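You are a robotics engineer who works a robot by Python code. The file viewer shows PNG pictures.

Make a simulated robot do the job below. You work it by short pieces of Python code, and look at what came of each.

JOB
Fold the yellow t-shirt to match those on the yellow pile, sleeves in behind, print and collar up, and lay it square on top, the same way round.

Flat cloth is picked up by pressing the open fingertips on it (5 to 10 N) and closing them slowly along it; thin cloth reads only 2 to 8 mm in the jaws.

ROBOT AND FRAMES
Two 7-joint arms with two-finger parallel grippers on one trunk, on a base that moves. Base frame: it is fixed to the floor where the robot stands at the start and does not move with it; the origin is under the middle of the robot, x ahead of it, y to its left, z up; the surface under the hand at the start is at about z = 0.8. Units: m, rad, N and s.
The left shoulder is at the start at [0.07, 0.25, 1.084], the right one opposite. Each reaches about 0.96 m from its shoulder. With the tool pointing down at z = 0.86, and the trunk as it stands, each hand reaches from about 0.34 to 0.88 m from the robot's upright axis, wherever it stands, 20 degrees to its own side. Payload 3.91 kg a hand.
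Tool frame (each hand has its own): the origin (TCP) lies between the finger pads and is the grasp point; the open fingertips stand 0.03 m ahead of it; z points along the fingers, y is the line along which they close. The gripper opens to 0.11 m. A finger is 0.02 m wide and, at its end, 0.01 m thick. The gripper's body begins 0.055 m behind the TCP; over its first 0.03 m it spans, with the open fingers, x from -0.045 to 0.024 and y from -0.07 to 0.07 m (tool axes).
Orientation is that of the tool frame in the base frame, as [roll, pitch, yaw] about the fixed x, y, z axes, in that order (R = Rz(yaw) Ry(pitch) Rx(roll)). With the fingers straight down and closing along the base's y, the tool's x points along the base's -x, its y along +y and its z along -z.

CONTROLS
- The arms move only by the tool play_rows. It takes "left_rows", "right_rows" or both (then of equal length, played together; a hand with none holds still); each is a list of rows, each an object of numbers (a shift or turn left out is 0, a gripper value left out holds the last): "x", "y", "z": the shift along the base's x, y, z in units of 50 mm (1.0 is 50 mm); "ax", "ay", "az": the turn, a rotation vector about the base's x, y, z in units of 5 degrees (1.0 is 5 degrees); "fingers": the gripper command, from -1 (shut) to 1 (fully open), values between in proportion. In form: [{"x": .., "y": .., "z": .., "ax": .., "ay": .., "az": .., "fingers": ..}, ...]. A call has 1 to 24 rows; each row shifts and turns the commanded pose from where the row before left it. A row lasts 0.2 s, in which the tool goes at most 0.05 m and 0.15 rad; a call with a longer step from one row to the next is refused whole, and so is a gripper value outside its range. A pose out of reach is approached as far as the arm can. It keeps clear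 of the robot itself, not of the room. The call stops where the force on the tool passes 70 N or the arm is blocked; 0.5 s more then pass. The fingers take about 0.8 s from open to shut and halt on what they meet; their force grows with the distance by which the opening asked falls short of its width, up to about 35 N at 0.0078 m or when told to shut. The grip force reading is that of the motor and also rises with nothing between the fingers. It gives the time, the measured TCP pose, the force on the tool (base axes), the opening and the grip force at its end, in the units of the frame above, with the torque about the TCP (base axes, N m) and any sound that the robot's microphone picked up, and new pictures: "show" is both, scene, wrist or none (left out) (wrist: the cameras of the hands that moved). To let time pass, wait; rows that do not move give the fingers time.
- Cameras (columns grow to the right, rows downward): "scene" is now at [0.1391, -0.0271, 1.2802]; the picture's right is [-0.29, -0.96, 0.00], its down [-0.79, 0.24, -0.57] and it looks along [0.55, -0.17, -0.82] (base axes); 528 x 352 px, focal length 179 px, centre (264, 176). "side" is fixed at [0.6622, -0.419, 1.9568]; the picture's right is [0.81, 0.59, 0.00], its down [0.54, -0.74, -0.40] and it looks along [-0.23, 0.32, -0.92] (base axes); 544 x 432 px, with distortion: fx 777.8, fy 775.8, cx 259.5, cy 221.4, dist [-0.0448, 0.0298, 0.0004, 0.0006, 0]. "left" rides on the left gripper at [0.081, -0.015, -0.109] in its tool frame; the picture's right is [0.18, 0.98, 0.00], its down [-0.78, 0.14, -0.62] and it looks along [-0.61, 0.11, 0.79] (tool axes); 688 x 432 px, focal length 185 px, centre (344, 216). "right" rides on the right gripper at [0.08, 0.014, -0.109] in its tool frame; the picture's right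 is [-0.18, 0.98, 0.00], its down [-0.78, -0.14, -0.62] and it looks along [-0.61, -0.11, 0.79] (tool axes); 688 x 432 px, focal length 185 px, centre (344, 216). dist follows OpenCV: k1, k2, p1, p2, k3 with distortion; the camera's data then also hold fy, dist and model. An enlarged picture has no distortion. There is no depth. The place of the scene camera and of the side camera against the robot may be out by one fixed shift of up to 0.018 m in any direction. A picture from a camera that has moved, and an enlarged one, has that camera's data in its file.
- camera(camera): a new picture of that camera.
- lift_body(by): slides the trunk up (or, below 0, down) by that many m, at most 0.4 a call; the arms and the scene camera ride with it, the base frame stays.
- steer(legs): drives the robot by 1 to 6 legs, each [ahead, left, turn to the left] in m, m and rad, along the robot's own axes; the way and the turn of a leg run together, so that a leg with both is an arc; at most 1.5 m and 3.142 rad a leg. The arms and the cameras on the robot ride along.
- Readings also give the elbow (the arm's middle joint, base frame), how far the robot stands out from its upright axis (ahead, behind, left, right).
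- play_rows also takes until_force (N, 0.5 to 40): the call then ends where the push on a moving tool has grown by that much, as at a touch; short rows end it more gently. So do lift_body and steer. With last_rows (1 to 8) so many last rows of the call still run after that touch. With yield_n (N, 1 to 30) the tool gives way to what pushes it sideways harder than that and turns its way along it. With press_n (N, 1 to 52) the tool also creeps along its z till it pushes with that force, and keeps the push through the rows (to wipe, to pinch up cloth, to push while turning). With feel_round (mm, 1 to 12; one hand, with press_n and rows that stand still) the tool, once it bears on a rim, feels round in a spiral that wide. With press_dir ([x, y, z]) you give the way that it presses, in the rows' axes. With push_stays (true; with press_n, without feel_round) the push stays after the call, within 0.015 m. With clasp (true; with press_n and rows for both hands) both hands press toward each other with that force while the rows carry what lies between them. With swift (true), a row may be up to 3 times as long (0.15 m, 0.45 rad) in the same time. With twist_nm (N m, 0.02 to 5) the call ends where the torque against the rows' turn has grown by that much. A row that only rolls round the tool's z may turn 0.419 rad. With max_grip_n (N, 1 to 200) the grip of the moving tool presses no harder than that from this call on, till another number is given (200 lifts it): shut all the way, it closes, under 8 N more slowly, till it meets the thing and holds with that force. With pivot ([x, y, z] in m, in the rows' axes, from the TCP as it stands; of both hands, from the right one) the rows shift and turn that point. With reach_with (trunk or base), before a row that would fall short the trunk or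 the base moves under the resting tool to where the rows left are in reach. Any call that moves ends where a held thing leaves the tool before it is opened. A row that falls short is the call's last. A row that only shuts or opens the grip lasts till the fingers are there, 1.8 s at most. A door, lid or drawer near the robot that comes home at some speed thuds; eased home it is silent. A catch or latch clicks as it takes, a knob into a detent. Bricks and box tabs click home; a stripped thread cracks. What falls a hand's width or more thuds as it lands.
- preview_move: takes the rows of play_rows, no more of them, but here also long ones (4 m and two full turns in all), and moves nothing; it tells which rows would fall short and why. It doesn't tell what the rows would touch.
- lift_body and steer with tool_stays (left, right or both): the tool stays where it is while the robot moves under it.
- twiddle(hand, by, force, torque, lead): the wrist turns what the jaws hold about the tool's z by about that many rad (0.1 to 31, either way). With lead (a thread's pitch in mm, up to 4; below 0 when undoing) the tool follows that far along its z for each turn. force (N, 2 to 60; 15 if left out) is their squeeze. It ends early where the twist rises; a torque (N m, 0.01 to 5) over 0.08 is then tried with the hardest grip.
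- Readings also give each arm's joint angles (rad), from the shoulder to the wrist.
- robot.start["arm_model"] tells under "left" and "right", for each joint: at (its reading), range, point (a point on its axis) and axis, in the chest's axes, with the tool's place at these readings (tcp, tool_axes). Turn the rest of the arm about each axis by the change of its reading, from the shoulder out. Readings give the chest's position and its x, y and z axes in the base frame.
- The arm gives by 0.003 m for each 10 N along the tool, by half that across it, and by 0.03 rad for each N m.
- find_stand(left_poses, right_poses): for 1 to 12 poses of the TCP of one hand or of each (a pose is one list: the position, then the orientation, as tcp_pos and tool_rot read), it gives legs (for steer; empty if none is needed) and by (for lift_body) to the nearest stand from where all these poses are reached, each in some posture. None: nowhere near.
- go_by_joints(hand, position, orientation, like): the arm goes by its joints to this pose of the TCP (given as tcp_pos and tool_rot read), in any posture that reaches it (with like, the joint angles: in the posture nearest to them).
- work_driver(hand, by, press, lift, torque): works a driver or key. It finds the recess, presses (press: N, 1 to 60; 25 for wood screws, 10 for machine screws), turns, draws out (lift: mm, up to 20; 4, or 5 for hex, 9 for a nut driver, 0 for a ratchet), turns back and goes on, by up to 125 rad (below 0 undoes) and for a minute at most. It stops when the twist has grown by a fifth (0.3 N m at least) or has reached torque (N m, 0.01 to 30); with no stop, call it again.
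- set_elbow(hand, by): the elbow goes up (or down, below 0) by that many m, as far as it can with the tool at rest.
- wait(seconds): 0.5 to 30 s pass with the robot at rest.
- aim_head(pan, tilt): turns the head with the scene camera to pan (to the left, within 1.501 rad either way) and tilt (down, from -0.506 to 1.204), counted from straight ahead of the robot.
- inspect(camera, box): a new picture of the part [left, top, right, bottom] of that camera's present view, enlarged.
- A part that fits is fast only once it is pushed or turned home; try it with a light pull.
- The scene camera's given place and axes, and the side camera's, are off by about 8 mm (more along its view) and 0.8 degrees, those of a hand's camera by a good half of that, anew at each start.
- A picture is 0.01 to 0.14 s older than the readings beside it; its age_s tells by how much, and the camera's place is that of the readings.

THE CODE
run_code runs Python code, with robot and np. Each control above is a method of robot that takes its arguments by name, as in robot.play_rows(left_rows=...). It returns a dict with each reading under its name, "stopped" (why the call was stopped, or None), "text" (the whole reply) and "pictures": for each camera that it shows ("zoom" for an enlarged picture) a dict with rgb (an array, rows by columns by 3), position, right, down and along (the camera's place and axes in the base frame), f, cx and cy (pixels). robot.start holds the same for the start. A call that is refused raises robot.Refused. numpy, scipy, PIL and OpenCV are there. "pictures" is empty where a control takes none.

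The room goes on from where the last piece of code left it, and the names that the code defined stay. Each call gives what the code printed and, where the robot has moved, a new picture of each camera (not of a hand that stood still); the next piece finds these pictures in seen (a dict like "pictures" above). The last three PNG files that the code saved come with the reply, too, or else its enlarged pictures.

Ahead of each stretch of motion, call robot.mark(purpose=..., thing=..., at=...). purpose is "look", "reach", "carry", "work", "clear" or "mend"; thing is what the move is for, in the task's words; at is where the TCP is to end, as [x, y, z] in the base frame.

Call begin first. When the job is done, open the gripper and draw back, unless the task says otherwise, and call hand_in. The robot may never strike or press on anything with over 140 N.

Request:
begin()

```text
The code runs in /workdir/runs/start0.
t: 0.0
left_tcp_pos: [0.5651, 0.0644, 1.1385]
left_tool_rot: [3.136, -0.004, 3.138]
left_wrist_force: [0.0, 0.0, 0.0]
left_torque: [0.0, 0.0, 0.0]
left_gripper_width: 0.11
left_finger_force: 0.1
left_joint angles: [2.112, 0.407, -1.677, 1.545, 2.061, -1.7, 1.138]
left_elbow: [0.3929, 0.39, 1.275]
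right_tcp_pos: [0.4498, -0.3055, 1.0671]
right_tool_rot: [3.138, -0.005, 3.141]
right_wrist_force: [0.0, 0.0, 0.0]
right_torque: [0.0, 0.0, 0.0]
right_gripper_width: 0.11
right_finger_force: 0.1
right_joint angles: [2.244, 1.105, -1.854, 2.1, -1.15, 1.702, -2.161]
right_elbow: [0.2269, -0.599, 1.202]
trunk travel left (down, up): [-0.519, 0.421]
robot x, y, heading: [0.0002, 0.0008, -0.004]
stands out: [0.62, 0.29, 0.46, 0.68]
chest position: [0.0037, -0.0012, 1.0835]
chest axes: [[1.0, 0.0, -0.0036], [0.0, 1.0, 0.001], [0.0036, -0.001, 1.0]]
head pan, tilt: [-0.297, 0.96]
at 0 s; pictures: scene, right, left, side
```

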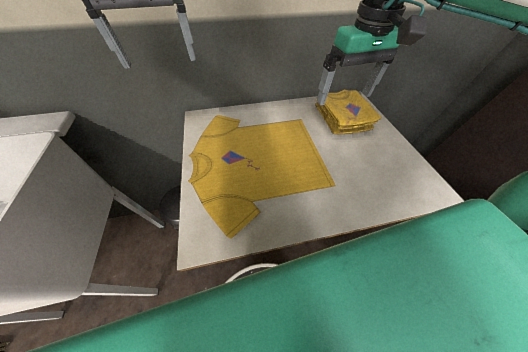

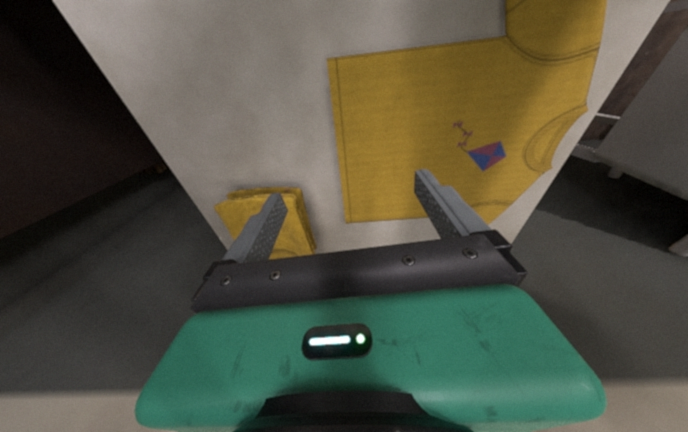

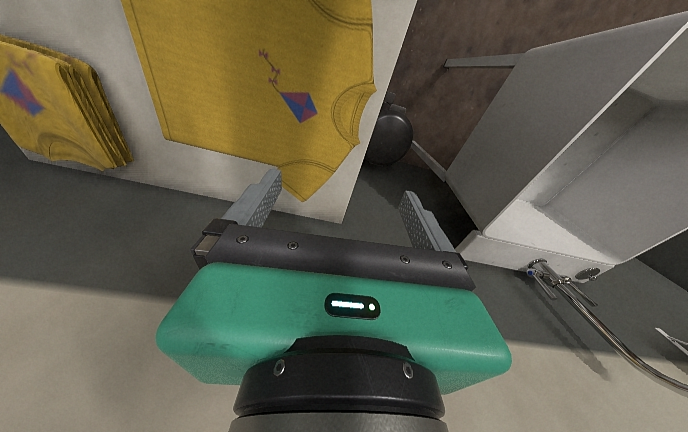

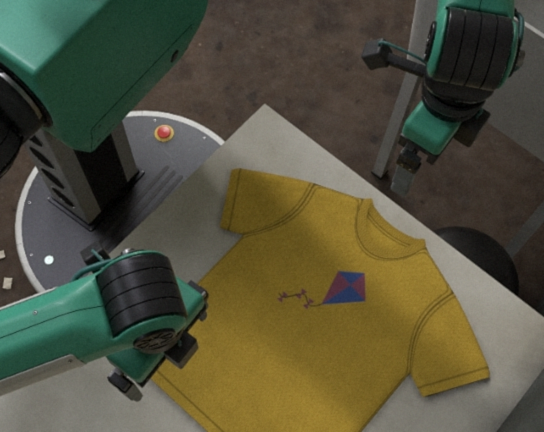

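```python
import numpy as np, cv2
from PIL import Image
S=robot.start
print(S.keys())
for k,p in S['pictures'].items():
    print(k,{a:(b if a!='rgb' else b.shape) for a,b in p.items()})
print(S['arm_model'])
r=robot.inspect(camera='scene',box=[300,70,400,150]); 
r2=robot.inspect(camera='scene',box=[160,90,360,250]);
r3=robot.inspect(camera='left',box=[0,20,160,190]);
print(r['text'])
```

```text
dict_keys(['stopped', 'text', 't', 'left_tcp_pos', 'left_tool_rot', 'left_wrist_force', 'left_torque', 'left_gripper_width', 'left_finger_force', 'left_joint angles', 'left_elbow', 'right_tcp_pos', 'right_tool_rot', 'right_wrist_force', 'right_torque', 'right_gripper_width', 'right_finger_force', 'right_joint angles', 'right_elbow', 'trunk travel left (down, up)', 'robot x, y, heading', 'stands out', 'chest position', 'chest axes', 'head pan, tilt', 'pictures', 'arm_model'])
scene {'position': array([ 0.1391, -0.0271,  1.2802]), 'right': array([-2.928e-01, -9.562e-01,  1.000e-04]), 'down': array([-0.7855,  0.2404, -0.5702]), 'along': array([ 0.5452, -0.167 , -0.8215]), 'f': 178.9, 'cx': 264.0, 'cy': 176.0, 'age_s': 0.018, 'rgb': (352, 528, 3)}
right {'position': array([ 0.3702, -0.2907,  1.1767]), 'right': array([0.1779, 0.9841, 0.0025]), 'down': array([ 0.7792, -0.1425,  0.6103]), 'along': array([ 0.6009, -0.1067, -0.7921]), 'f': 185.4, 'cx': 344.0, 'cy': 216.0, 'age_s': 0.027, 'rgb': (432, 688, 3)}
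left {'position': array([0.4856, 0.0501, 1.2463]), 'right': array([-0.1749,  0.9845,  0.0057]), 'down': array([0.7783, 0.1347, 0.6132]), 'along': array([ 0.603 ,  0.1117, -0.7898]), 'f': 185.4, 'cx': 344.0, 'cy': 216.0, 'age_s': 0.039, 'rgb': (432, 688, 3)}
side {'position': array([ 0.6622, -0.419 ,  1.9568]), 'right': array([0.8083, 0.5888, 0.    ]), 'down': array([ 0.5407, -0.7424, -0.3956]), 'along': array([-0.2329,  0.3198, -0.9184]), 'f': 777.8, 'cx': 259.5, 'cy': 221.4, 'fy': 775.8, 'dist': array([-0.0448,  0.0298,  0.0004,  0.0006,  0.    ]), 'model': 'radial', 'age_s': 0.033, 'rgb': (432, 544, 3)}
{'left': {'at': [2.11185, 0.40701, -1.67656, 1.54427, 2.06158, -1.69978, 1.13795], 'range': [[-1.15192, 2.96706], [-0.40143, 2.56563], [-2.56563, 2.56563], [0.03491, 2.51327], [-2.86234, 2.86234], [-2.00713, 2.00713], [-3.00197, 3.00197]], 'point': [[0.0661, 0.1755, 0.0004], [0.0661, 0.2511, 0.0003], [0.1604, 0.2986, 0.0574], [0.3881, 0.3914, 0.1928], [0.4524, 0.2929, 0.2173], [0.5561, 0.0659, 0.2492], [0.5563, 0.0661, 0.1942]], 'axis': [[0.0, -1.0, 0.001], [-0.5181, 0.0008, 0.8553], [-0.7854, -0.3964, -0.4754], [0.4795, 0.0961, -0.8723], [-0.4121, 0.9022, -0.1271], [-0.9093, -0.4161, -0.0054], [-0.0043, -0.0036, 1.0]], 'slides': [False, False, False, False, False, False, False], 'tcp': [0.5569, 0.0666, 0.0593], 'tool_axes': [[-1.0, 0.0038, -0.0043], [0.0038, 1.0, 0.0036], [0.0043, 0.0036, -1.0]]}, 'right': {'at': [2.24484, 1.10427, -1.85354, 2.09928, -1.14982, 1.70187, -2.16089], 'range': [[-1.15192, 2.96706], [-0.40143, 2.56563], [-2.56563, 2.56563], [0.03491, 2.51327], [-2.86234, 2.86234], [-2.00713, 2.00713], [-3.00197, 3.00197]], 'point': [[0.0661, -0.1733, 0.0007], [0.0661, -0.2489, 0.0008], [0.1082, -0.3561, 0.0348], [0.2232, -0.5974, 0.1203], [0.303, -0.511, 0.1443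], [0.4417, -0.3038, 0.1779], [0.4419, -0.3037, 0.1229]], 'axis': [[0.0, -1.0, 0.001], [0.6269, -0.0008, -0.7791], [0.3504, -0.8929, 0.2828], [-0.4078, 0.1264, 0.9043], [0.5514, 0.8235, 0.1336], [-0.8309, 0.5565, -0.0006], [0.0021, 0.0021, -1.0]], 'slides': [False, False, False, False, False, False, False], 'tcp': [0.4421, -0.3034, -0.0121], 'tool_axes': [[-1.0, 0.0, -0.0021], [0.0, 1.0, 0.0021], [0.0021, 0.0021, -1.0]]}}
4.40 times; it has an f, cx and cy of its own
at 0 s; pictures: 002_zoom.png, 003_zoom.png, 004_zoom.png
```

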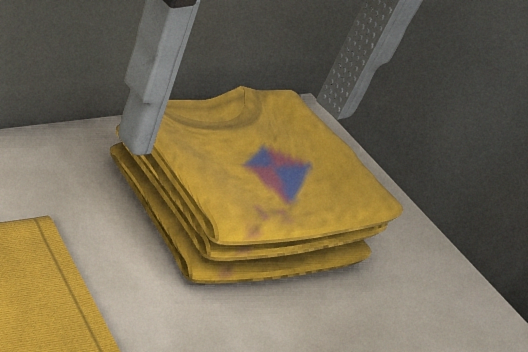

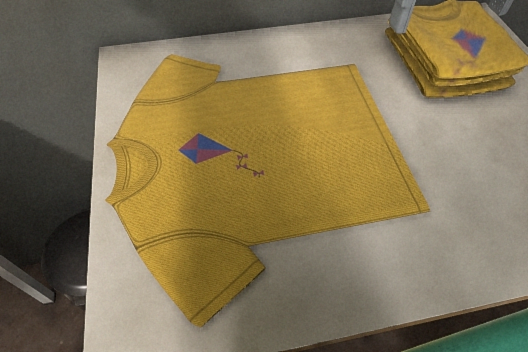

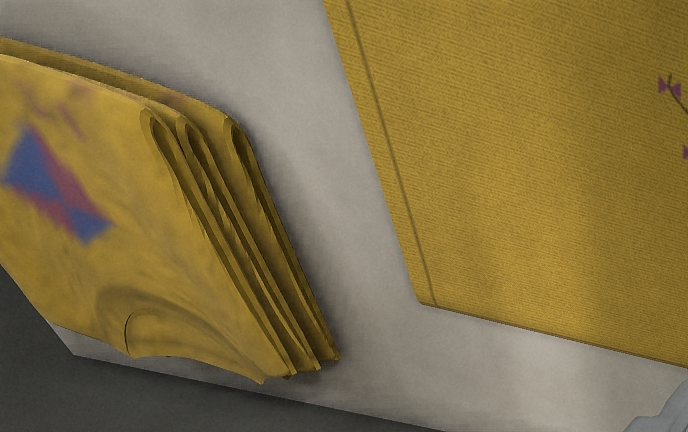

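```python
def proj(p,P):
    P=np.asarray(P,float); d=P-p['position']
    x=d@p['right']; y=d@p['down']; z=d@p['along']
    z=np.where(z<1e-3,1e-3,z)
    x=x/z;y=y/z
    if 'dist' in p and p.get('dist') is not None:
        k1,k2,p1,p2,k3=p['dist']; r2=x*x+y*y
        q=1+k1*r2+k2*r2**2+k3*r2**3
        x,y=x*q+2*p1*x*y+p2*(r2+2*x*x), y*q+p1*(r2+2*y*y)+2*p2*x*y
    return np.stack([p['cx']+p['f']*x,p['cy']+p.get('fy',p['f'])*y],-1)
def ray(p,u,v):
    x=(u-p['cx'])/p['f']; y=(v-p['cy'])/p.get('fy',p['f'])
    if 'dist' in p and p.get('dist') is not None:
        K=np.eye(3); x,y=cv2.undistortPoints(np.array([[[x,y]]],float),K,np.array(p['dist']))[0,0]
    d=p['along']+x*p['right']+y*p['down']; return d/np.linalg.norm(d)
def bp(p,u,v,z=0.8):
    d=ray(p,u,v); return p['position']+d*(z-p['position'][2])/d[2]
def tri(obs):
    A=np.zeros((3,3));b=np.zeros(3)
    for p,u,v in obs:
        d=ray(p,u,v);M=np.eye(3)-np.outer(d,d);A+=M;b+=M@p['position']
    X=np.linalg.solve(A,b)
    return X,[np.round(proj(p,X)-[u,v],1) for p,u,v in obs]
def ortho(p,z=0.8,xr=(0.25,0.95),yr=(-0.75,0.2),s=1000,grid=0.05,name=None):
    # picture: up = +x, left = +y
    xs=np.arange(xr[1],xr[0],-1/s); ys=np.arange(yr[1],yr[0],-1/s)
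    X,Y=np.meshgrid(xs,ys,indexing='ij')
    uv=proj(p,np.stack([X,Y,np.full_like(X,z)],-1)).astype(np.float32)
    im=cv2.remap(np.ascontiguousarray(p['rgb']),uv[...,0]-0.5,uv[...,1]-0.5,cv2.INTER_CUBIC)
    if grid:
        ov=im.copy()
        for x in np.arange(np.ceil(xr[0]/grid)*grid,xr[1],grid):
            r=int(round((xr[1]-x)*s)); cv2.line(ov,(0,r),(im.shape[1],r),(0,255,255),1); cv2.putText(im,'%.2f'%x,(2,r-2),0,0.4,(255,255,255),1);cv2.putText(ov,'%.2f'%x,(2,r-2),0,0.4,(255,255,255),1)
        for y in np.arange(np.ceil(yr[0]/grid)*grid,yr[1],grid):
            c=int(round((yr[1]-y)*s)); cv2.line(ov,(c,0),(c,im.shape[0]),(0,255,255),1); cv2.putText(im,'%.2f'%y,(c+2,12),0,0.4,(255,255,255),1);cv2.putText(ov,'%.2f'%y,(c+2,12),0,0.4,(255,255,255),1)
        im=cv2.addWeighted(im,0.75,ov,0.25,0)
    if name: Image.fromarray(im).save(name)
    return im
P0=S['pictures']
for k in ['scene','side','right']:
    ortho(P0[k],name='o_%s.png'%k)
```

```text
at 0 s; pictures: o_scene.png, o_side.png, o_right.png
```

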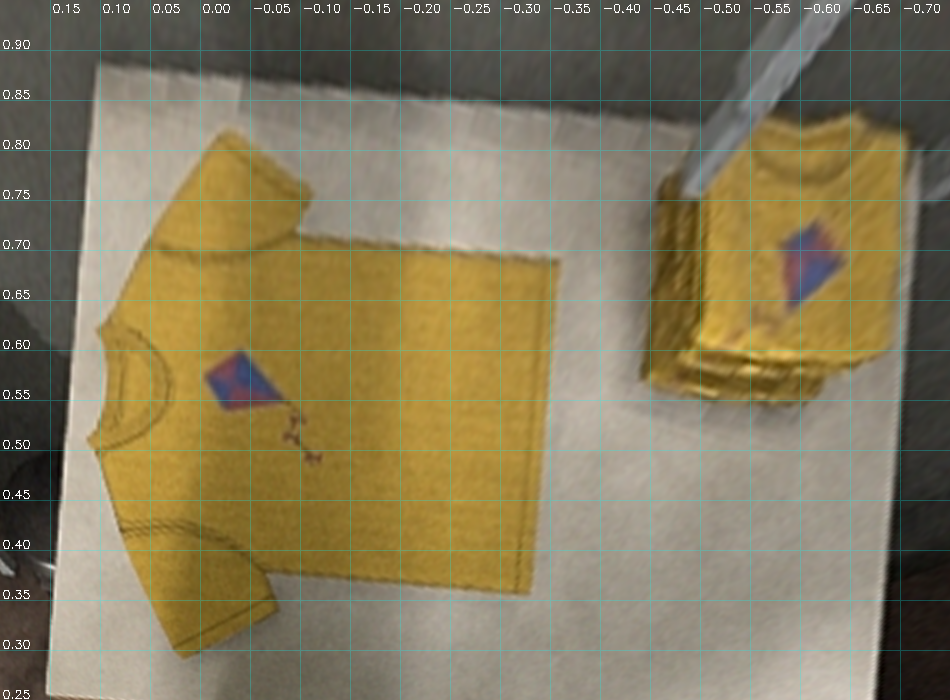

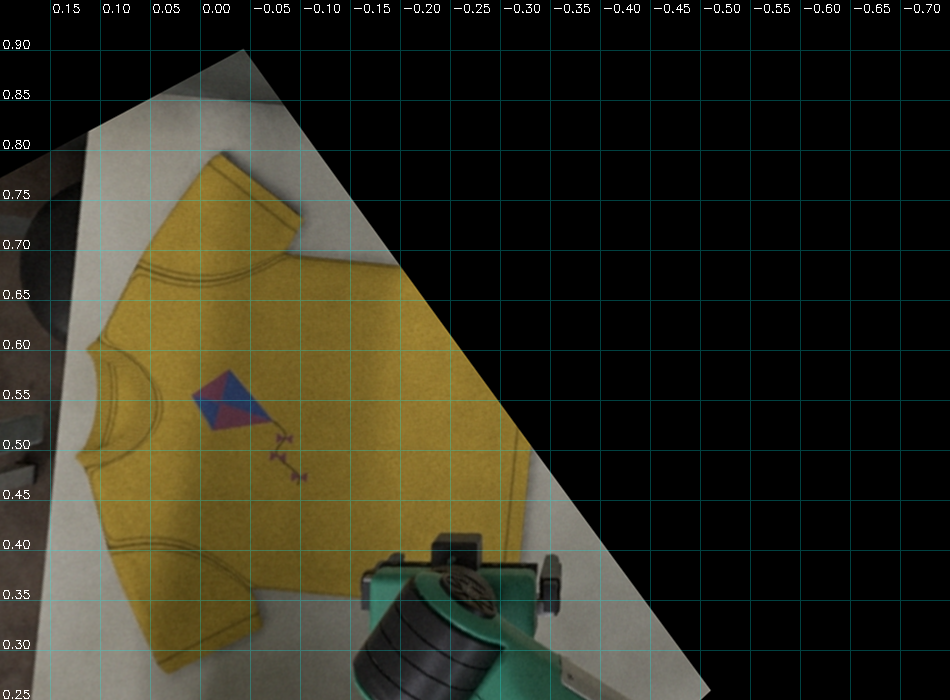

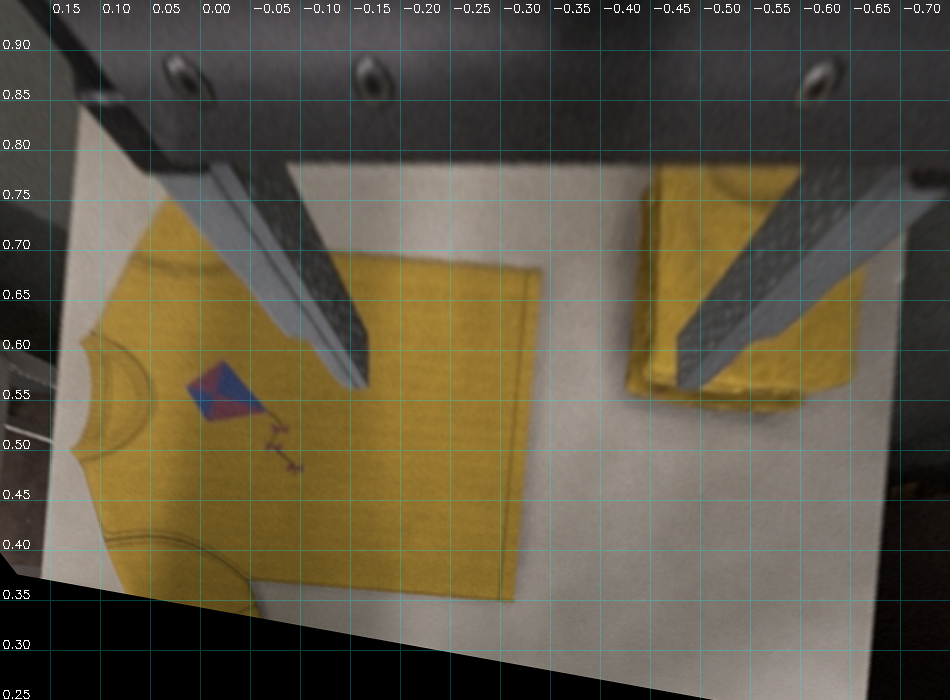

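```python
ortho(P0['left'],name='o_left.png')
a=robot.inspect(camera='scene',box=[315,85,387,140])['pictures']['zoom']
b=robot.inspect(camera='right',box=[205,175,325,265])['pictures']['zoom']
c=robot.inspect(camera='left',box=[40,40,150,180])['pictures']['zoom']
Image.fromarray(a['rgb']).resize((a['rgb'].shape[1]*2,a['rgb'].shape[0]*2),Image.LANCZOS).save('a.png')
Image.fromarray(np.hstack([b['rgb'][:432],c['rgb'][:432]])).save('b.png')
print(a['rgb'].shape,b['rgb'].shape,c['rgb'].shape, a['f'],b['f'],c['f'])
```

```text
(352, 528, 3) (432, 688, 3) (432, 688, 3) 1145.1 889.9 572.1
at 0 s; pictures: o_left.png, a.png, b.png
```

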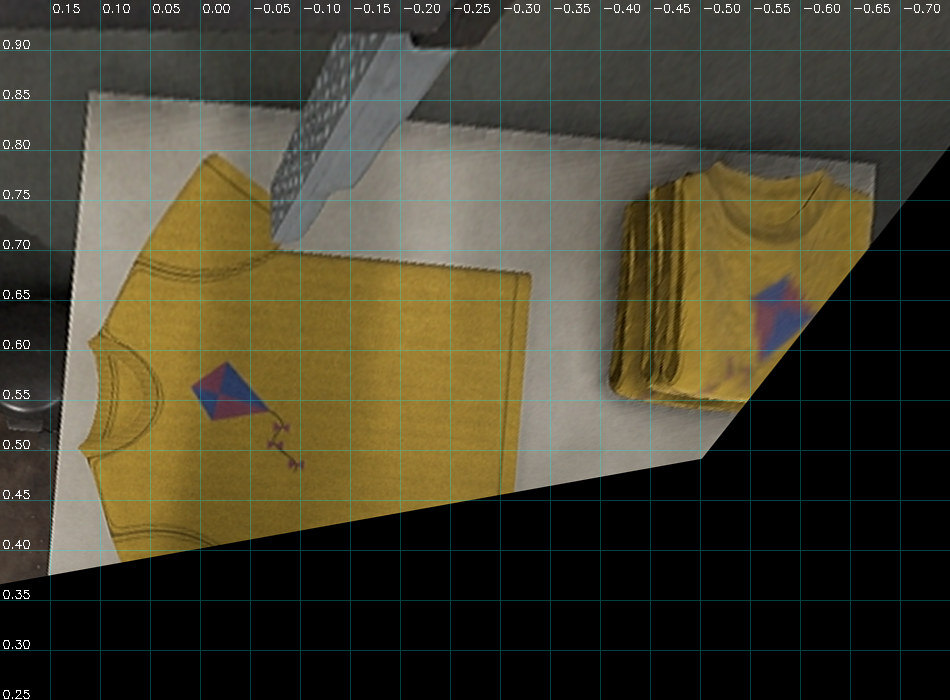

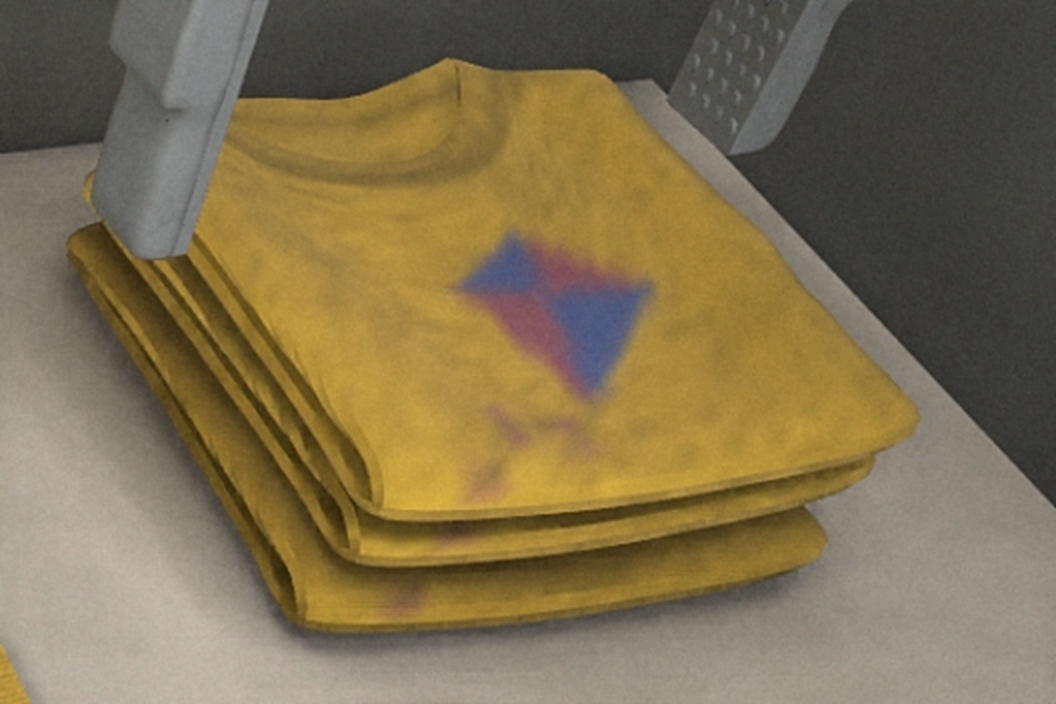

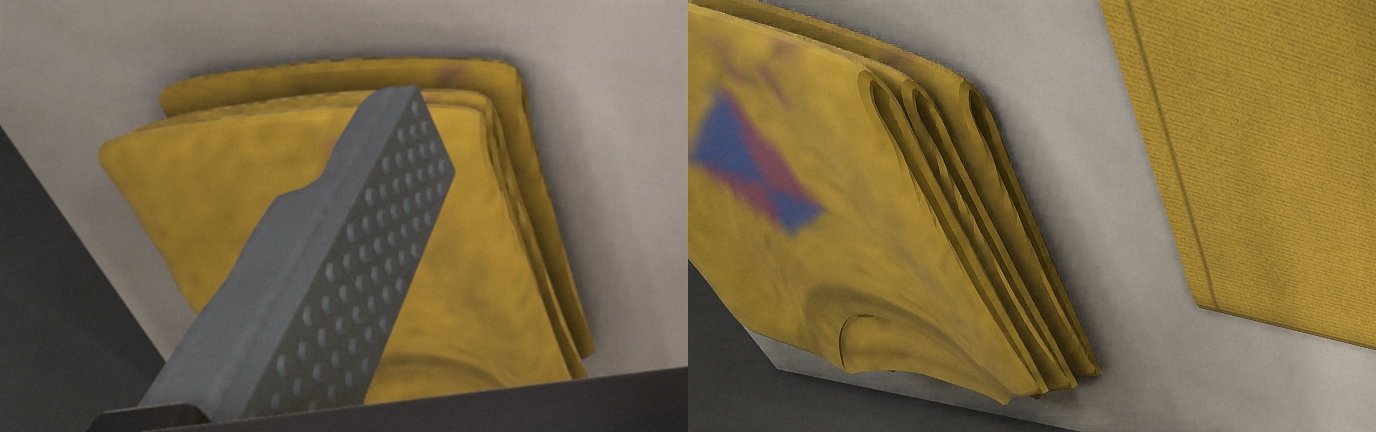

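```python
def zoomat(cam,p,pts,m=6):
    uv=proj(p,np.array(pts)); H,W=p['rgb'].shape[:2]
    box=[int(max(0,uv[:,0].min()-m)),int(max(0,uv[:,1].min()-m)),int(min(W,uv[:,0].max()+m)),int(min(H,uv[:,1].max()+m))]
    return robot.inspect(camera=cam,box=box)['pictures']['zoom']
def zortho(cam,p,xr,yr,z=0.8,s=2000,grid=0.05,name=None):
    q=zoomat(cam,p,[[x,y,z] for x in xr for y in yr])
    return ortho(q,z,xr,yr,s,grid,name),q
Z0={}
for cam in ['scene','left','right']:
    im,Z0[cam]=zortho(cam,P0[cam],(0.26,0.88),(-0.38,0.16),s=1600,name='z_%s.png'%cam)
# wall foot
for cam,pts in [('scene',[(432,138),(528,70),(110,205),(165,205)]),('left',[(412,148),(445,178)])]:
    print(cam,[np.round(bp(P0[cam],u,v,0.0),3) for u,v in pts])
```

```text
scene [array([ 0.938, -2.067,  0.   ]), array([ 1.671, -4.583,  0.   ]), array([1.077, 0.946, 0.   ]), array([ 0.951,  0.535, -0.   ])]
left [array([0.797, 0.571, 0.   ]), array([0.961, 0.898, 0.   ])]
at 0 s; pictures: z_scene.png, z_left.png, z_right.png
```

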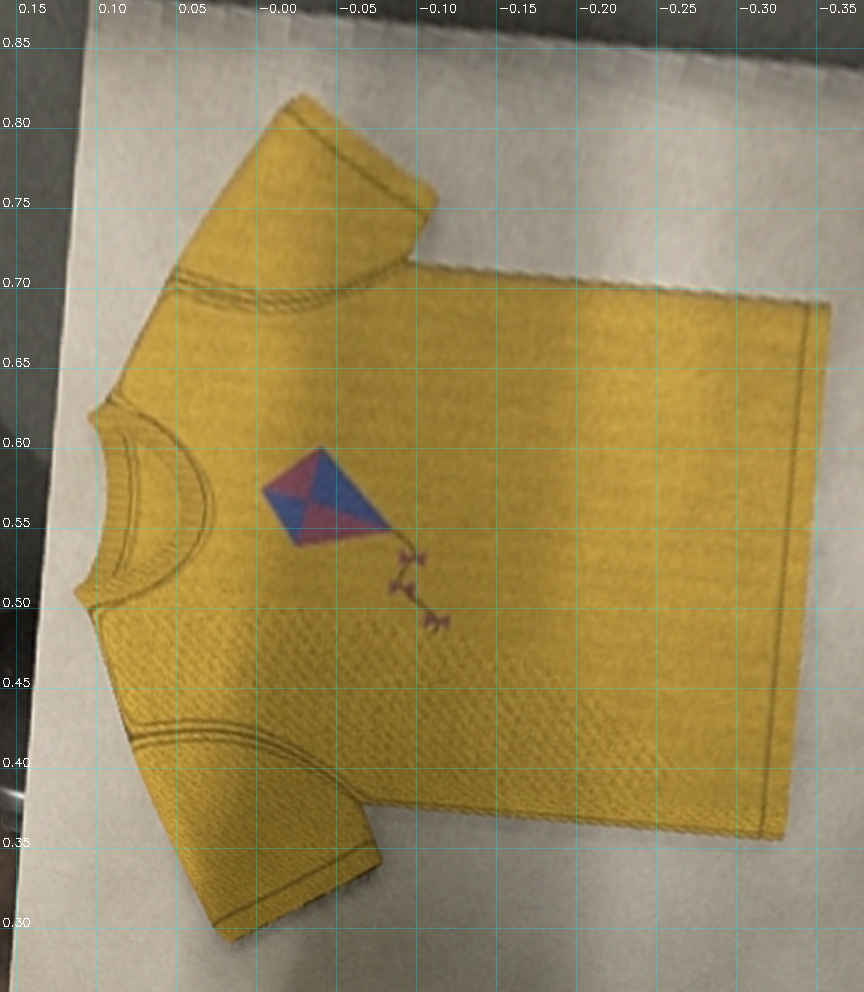

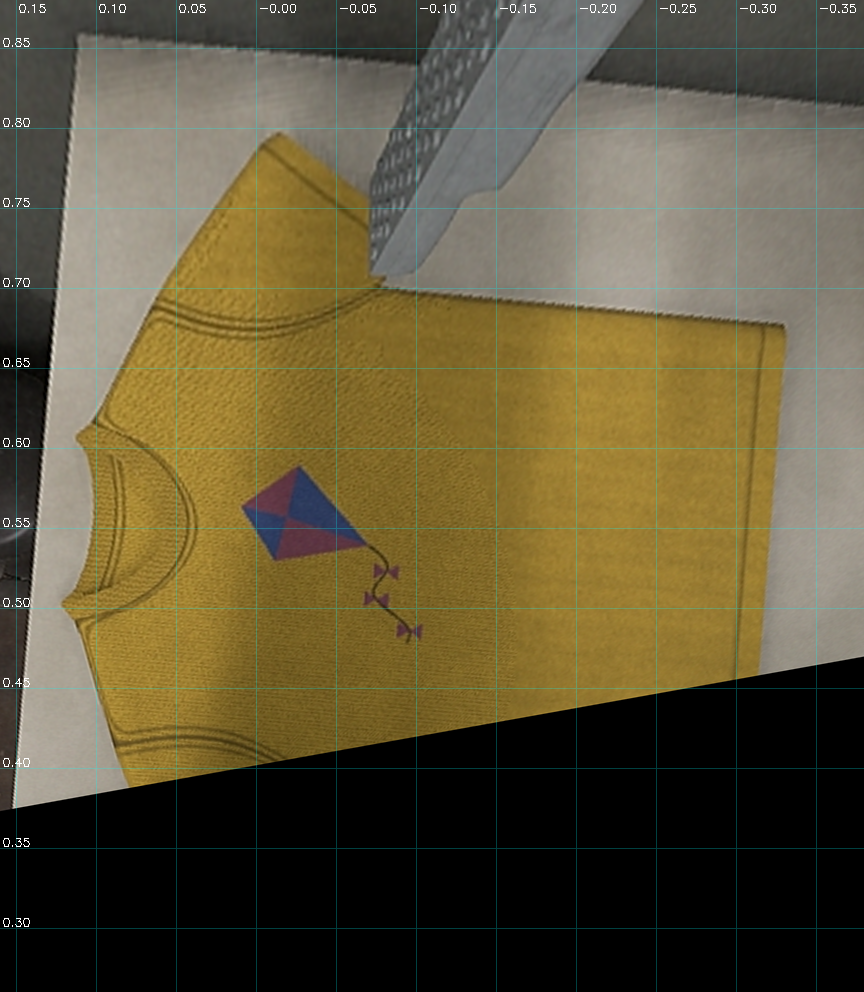

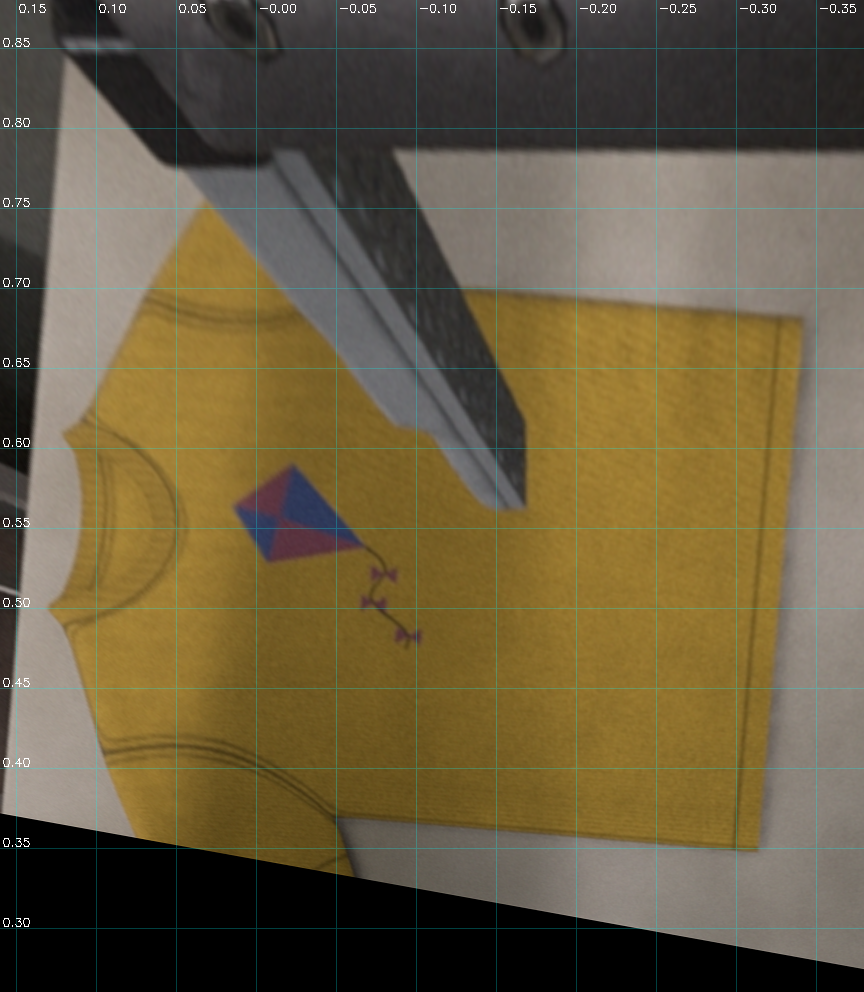

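```python
a=robot.inspect(camera='left',box=[315,75,395,155])['pictures']['zoom']['rgb']
b=robot.inspect(camera='scene',box=[215,195,275,245])['pictures']['zoom']['rgb']
c=robot.inspect(camera='scene',box=[290,160,345,200])['pictures']['zoom']['rgb']
Image.fromarray(a).save('a.png');Image.fromarray(np.hstack([b,c])).save('b.png')
ims=[zortho(cam,P0[cam],(0.26,0.88),(-0.38,0.16),s=1600)[0] for cam in ['side']]
Image.fromarray(ims[0]).save('c.png')
```

```text
at 0 s; pictures: a.png, b.png, c.png
```

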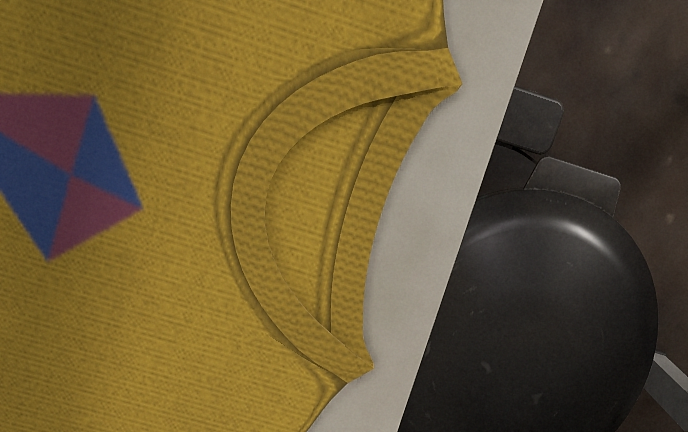

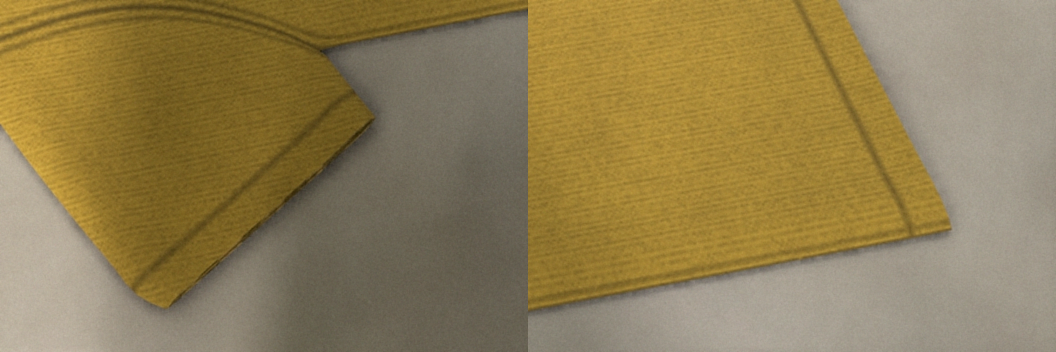

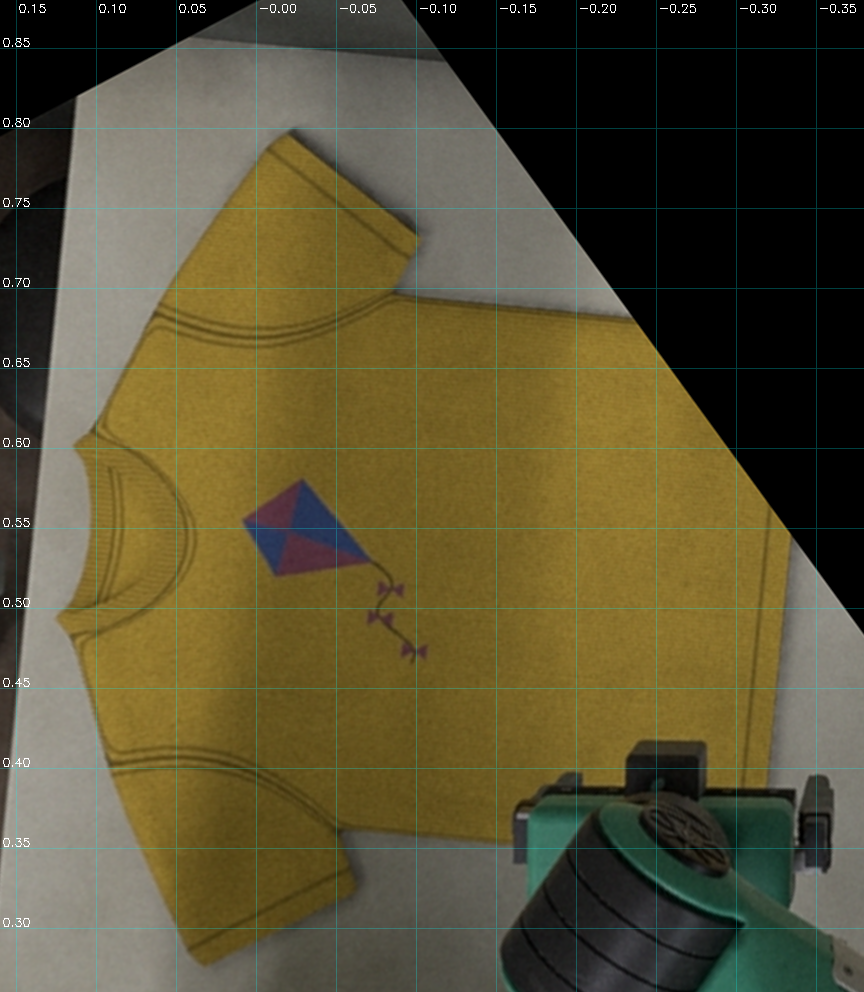

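```python
from scipy.optimize import least_squares
from scipy.spatial.transform import Rotation as Rot
F={'scene':dict(kT=(262,491),kR=(322,448),kL=(297,547),kB=(391,528),b1=(412,559),b2=(402,588),b3=(436,622),cF=(89,415),cN=(74,593),aF=(408,261),aN=(364,801),hF=(831,303),hN=(783,840),sFT=(303,93),sFB=(438,198),sNT=(231,942),sNB=(382,861)),
'left':dict(kT=(241,507),kR=(299,466),kL=(275,560),kB=(368,544),b1=(386,572),b2=(376,599),b3=(409,631),cF=(76,437),cN=(62,604),hF=(786,325),sFT=(279,132),tFL=(78,35)),
'right':dict(kT=(233,506),kR=(293,464),kL=(268,562),kB=(364,545),b1=(384,574),b2=(373,603),b3=(408,636),cF=(63,435),cN=(48,607),aN=(337,816),hF=(803,318),hN=(758,851)),
'side':dict(kT=(242,520),kR=(303,479),kL=(276,576),kB=(371,561),b1=(391,590),b2=(380,618),b3=(414,651),cF=(73,445),cN=(56,618),aF=(394,293),aN=(340,828),sFT=(291,130),sFB=(420,236),sNT=(204,966),sNB=(357,886))}
OB={c:{k:np.array([0.88-r/1600,0.16-cc/1600,0.8]) for k,(cc,r) in d.items()} for c,d in F.items()}
OB['scene']['tFL']=np.array([0.95-0.063,0.2-0.098,0.8])
OB['scene']['tFR']=np.array([0.95-0.150,0.2-0.921,0.8])
OB['left']['tFR']=np.array([0.95-0.164,0.2-0.875,0.8])
cams=list(F); names=sorted({k for d in OB.values() for k in d})
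def adj(p,v):
    q=dict(p); R=Rot.from_rotvec(v[3:6]).as_matrix()
    q['position']=p['position']+v[:3]
    for k in ['right','down','along']: q[k]=R@p[k]
    return q
def res(v):
    out=[]; z=v[24]; pts=v[25:].reshape(-1,2)
    for i,c in enumerate(cams):
        q=adj(P0[c],v[6*i:6*i+6])
        for k,X in OB[c].items():
            uv=proj(P0[c],X); Y=bp(q,uv[0],uv[1],z-(0.003 if k[0]=='t' else 0))
            out+=list((Y[:2]-pts[names.index(k)])/(0.004 if k[0]=='t' else 0.0015))
        sp,sr=(0.004,0.007) if c in('left','right') else (0.011,0.011)
        out+=list(v[6*i:6*i+3]/sp)+list(v[6*i+3:6*i+6]/sr)
    out.append((z-0.803)/0.006)
    return np.array(out)
v0=np.r_[np.zeros(24),0.803,np.concatenate([np.mean([OB[c][k][:2] for c in cams if k in OB[c]],0) for k in names])]
sol=least_squares(res,v0); v=sol.x
print('cost',sol.cost,'z',v[24])
CAL={c:v[6*i:6*i+6] for i,c in enumerate(cams)}
for c in cams: print(c,np.round(CAL[c],4))
PT={k:v[25:].reshape(-1,2)[i] for i,k in enumerate(names)}
top=(PT['cF']+PT['cN'])/2; hem=(PT['hF']+PT['hN'])/2
U=(hem-top)/np.linalg.norm(hem-top); V=np.array([-U[1],U[0]])
print('top',top,'hem',hem,'U',U,'V',V)
for k in names: print(k,np.round(PT[k],4),'u,v',np.round([(PT[k]-top)@U,(PT[k]-top)@V],4))
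C0={c:adj(P0[c],CAL[c]) for c in cams}
# pile
for c in ['scene','left','right']:
    q=zoomat(c,P0[c],[[x,y,z] for x in (0.52,0.80) for y in (-0.38,-0.66) for z in (0.8,0.85)])
    Z0['pile_'+c]=adj(q,CAL[c])
    ortho(Z0['pile_'+c],0.845,(0.48,0.84),(-0.70,-0.34),2000,name='p_%s.png'%c)
```

```text
cost 11.11398064711704 z 0.8006349255850208
scene [ 0.0024  0.0123 -0.0057 -0.0049  0.0082 -0.0009]
left [-0.0031 -0.0004  0.0084 -0.0044 -0.004  -0.0043]
right [ 0.0022 -0.0018 -0.0052 -0.0018 -0.0001 -0.0027]
side [ 0.0044  0.0047 -0.0111 -0.0011 -0.0067  0.0124]
top [0.55462257 0.11550662] hem [ 0.51445275 -0.32970346] U [-0.08986163 -0.99595426] V [ 0.99595426 -0.08986163]
aF [ 0.7035 -0.0849] u,v [0.1862 0.1663]
aN [ 0.3735 -0.0571] u,v [ 0.1882 -0.1649]
b1 [ 0.5214 -0.0864] u,v [ 0.2041 -0.015 ]
b2 [ 0.5039 -0.0799] u,v [ 0.1992 -0.033 ]
b3 [ 0.4835 -0.1011] u,v [ 0.2221 -0.0514]
cF [0.608  0.1109] u,v [-0.0002  0.0536]
cN [0.5013 0.1201] u,v [ 0.0002 -0.0536]
hF [ 0.6785 -0.3438] u,v [0.4463 0.1646]
hN [ 0.3505 -0.3156] u,v [ 0.4477 -0.1646]
kB [ 0.5395 -0.0741] u,v [0.1902 0.0019]
kL [ 0.529  -0.0155] u,v [ 0.1328 -0.0138]
kR [ 0.5891 -0.0311] u,v [0.1429 0.0475]
kT [0.5631 0.0059] u,v [0.1084 0.0183]
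sFB [ 0.7404 -0.1018] u,v [0.1997 0.2045]
sFT [ 0.8036 -0.02  ] u,v [0.1126 0.2602]
sNB [ 0.3376 -0.0681] u,v [ 0.2024 -0.1996]
sNT [0.2876 0.0252] u,v [ 0.114  -0.2579]
tFL [0.8688 0.1088] u,v [-0.0215  0.3135]
tFR [ 0.7912 -0.7038] u,v [0.7947 0.3093]
at 0 s; pictures: p_scene.png, p_left.png, p_right.png
```

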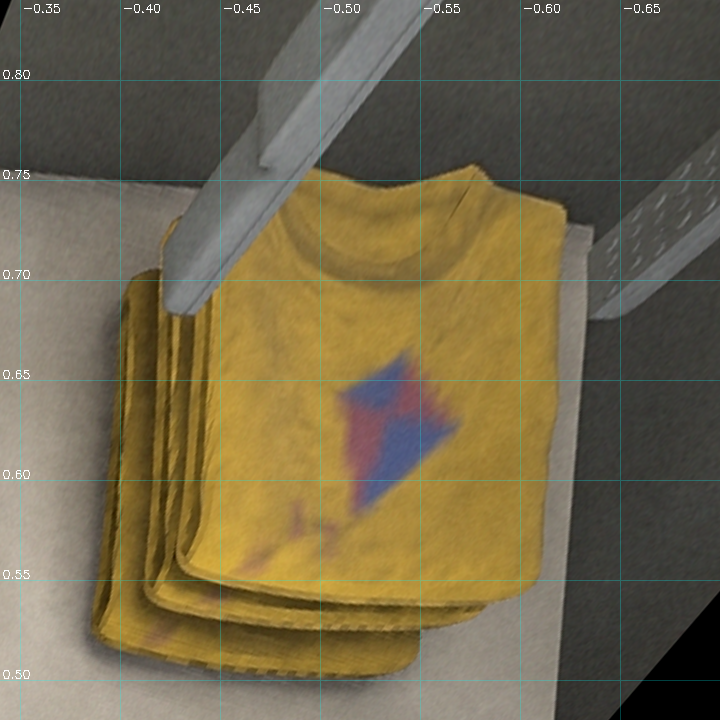

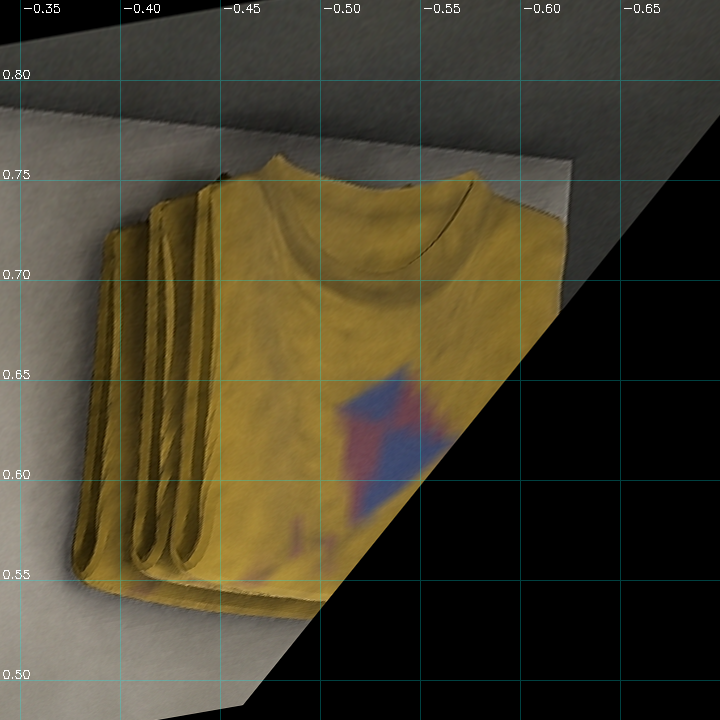

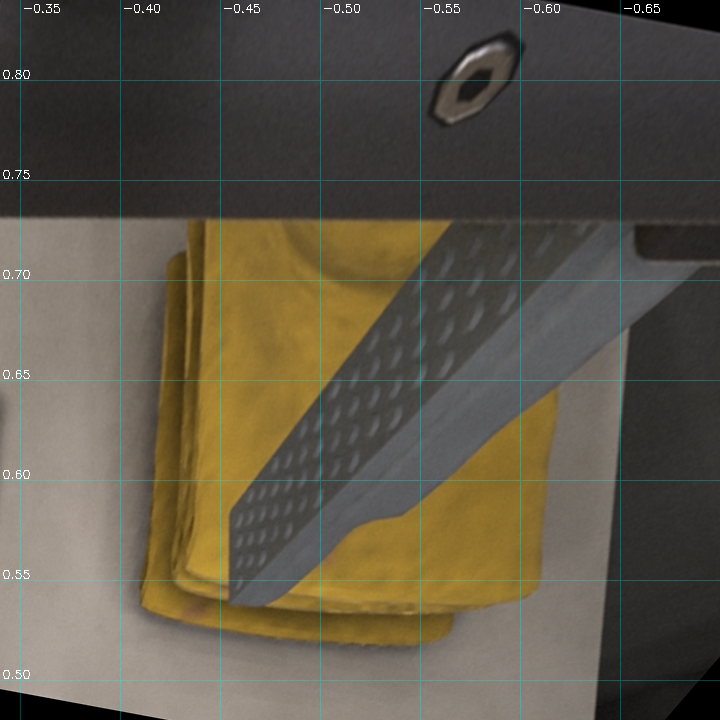

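```python
def gam(rgb,g=0.5,k=2):
    im=(255*(rgb/255.)**g).astype(np.uint8); return cv2.resize(im,None,fx=k,fy=k,interpolation=cv2.INTER_CUBIC)
Image.fromarray(gam(P0['scene']['rgb'])).save('a.png')
Image.fromarray(gam(P0['right']['rgb'])).save('b.png')
Image.fromarray(gam(P0['left']['rgb'])).save('c.png')
```

```text
at 0 s; pictures: a.png, b.png, c.png
```

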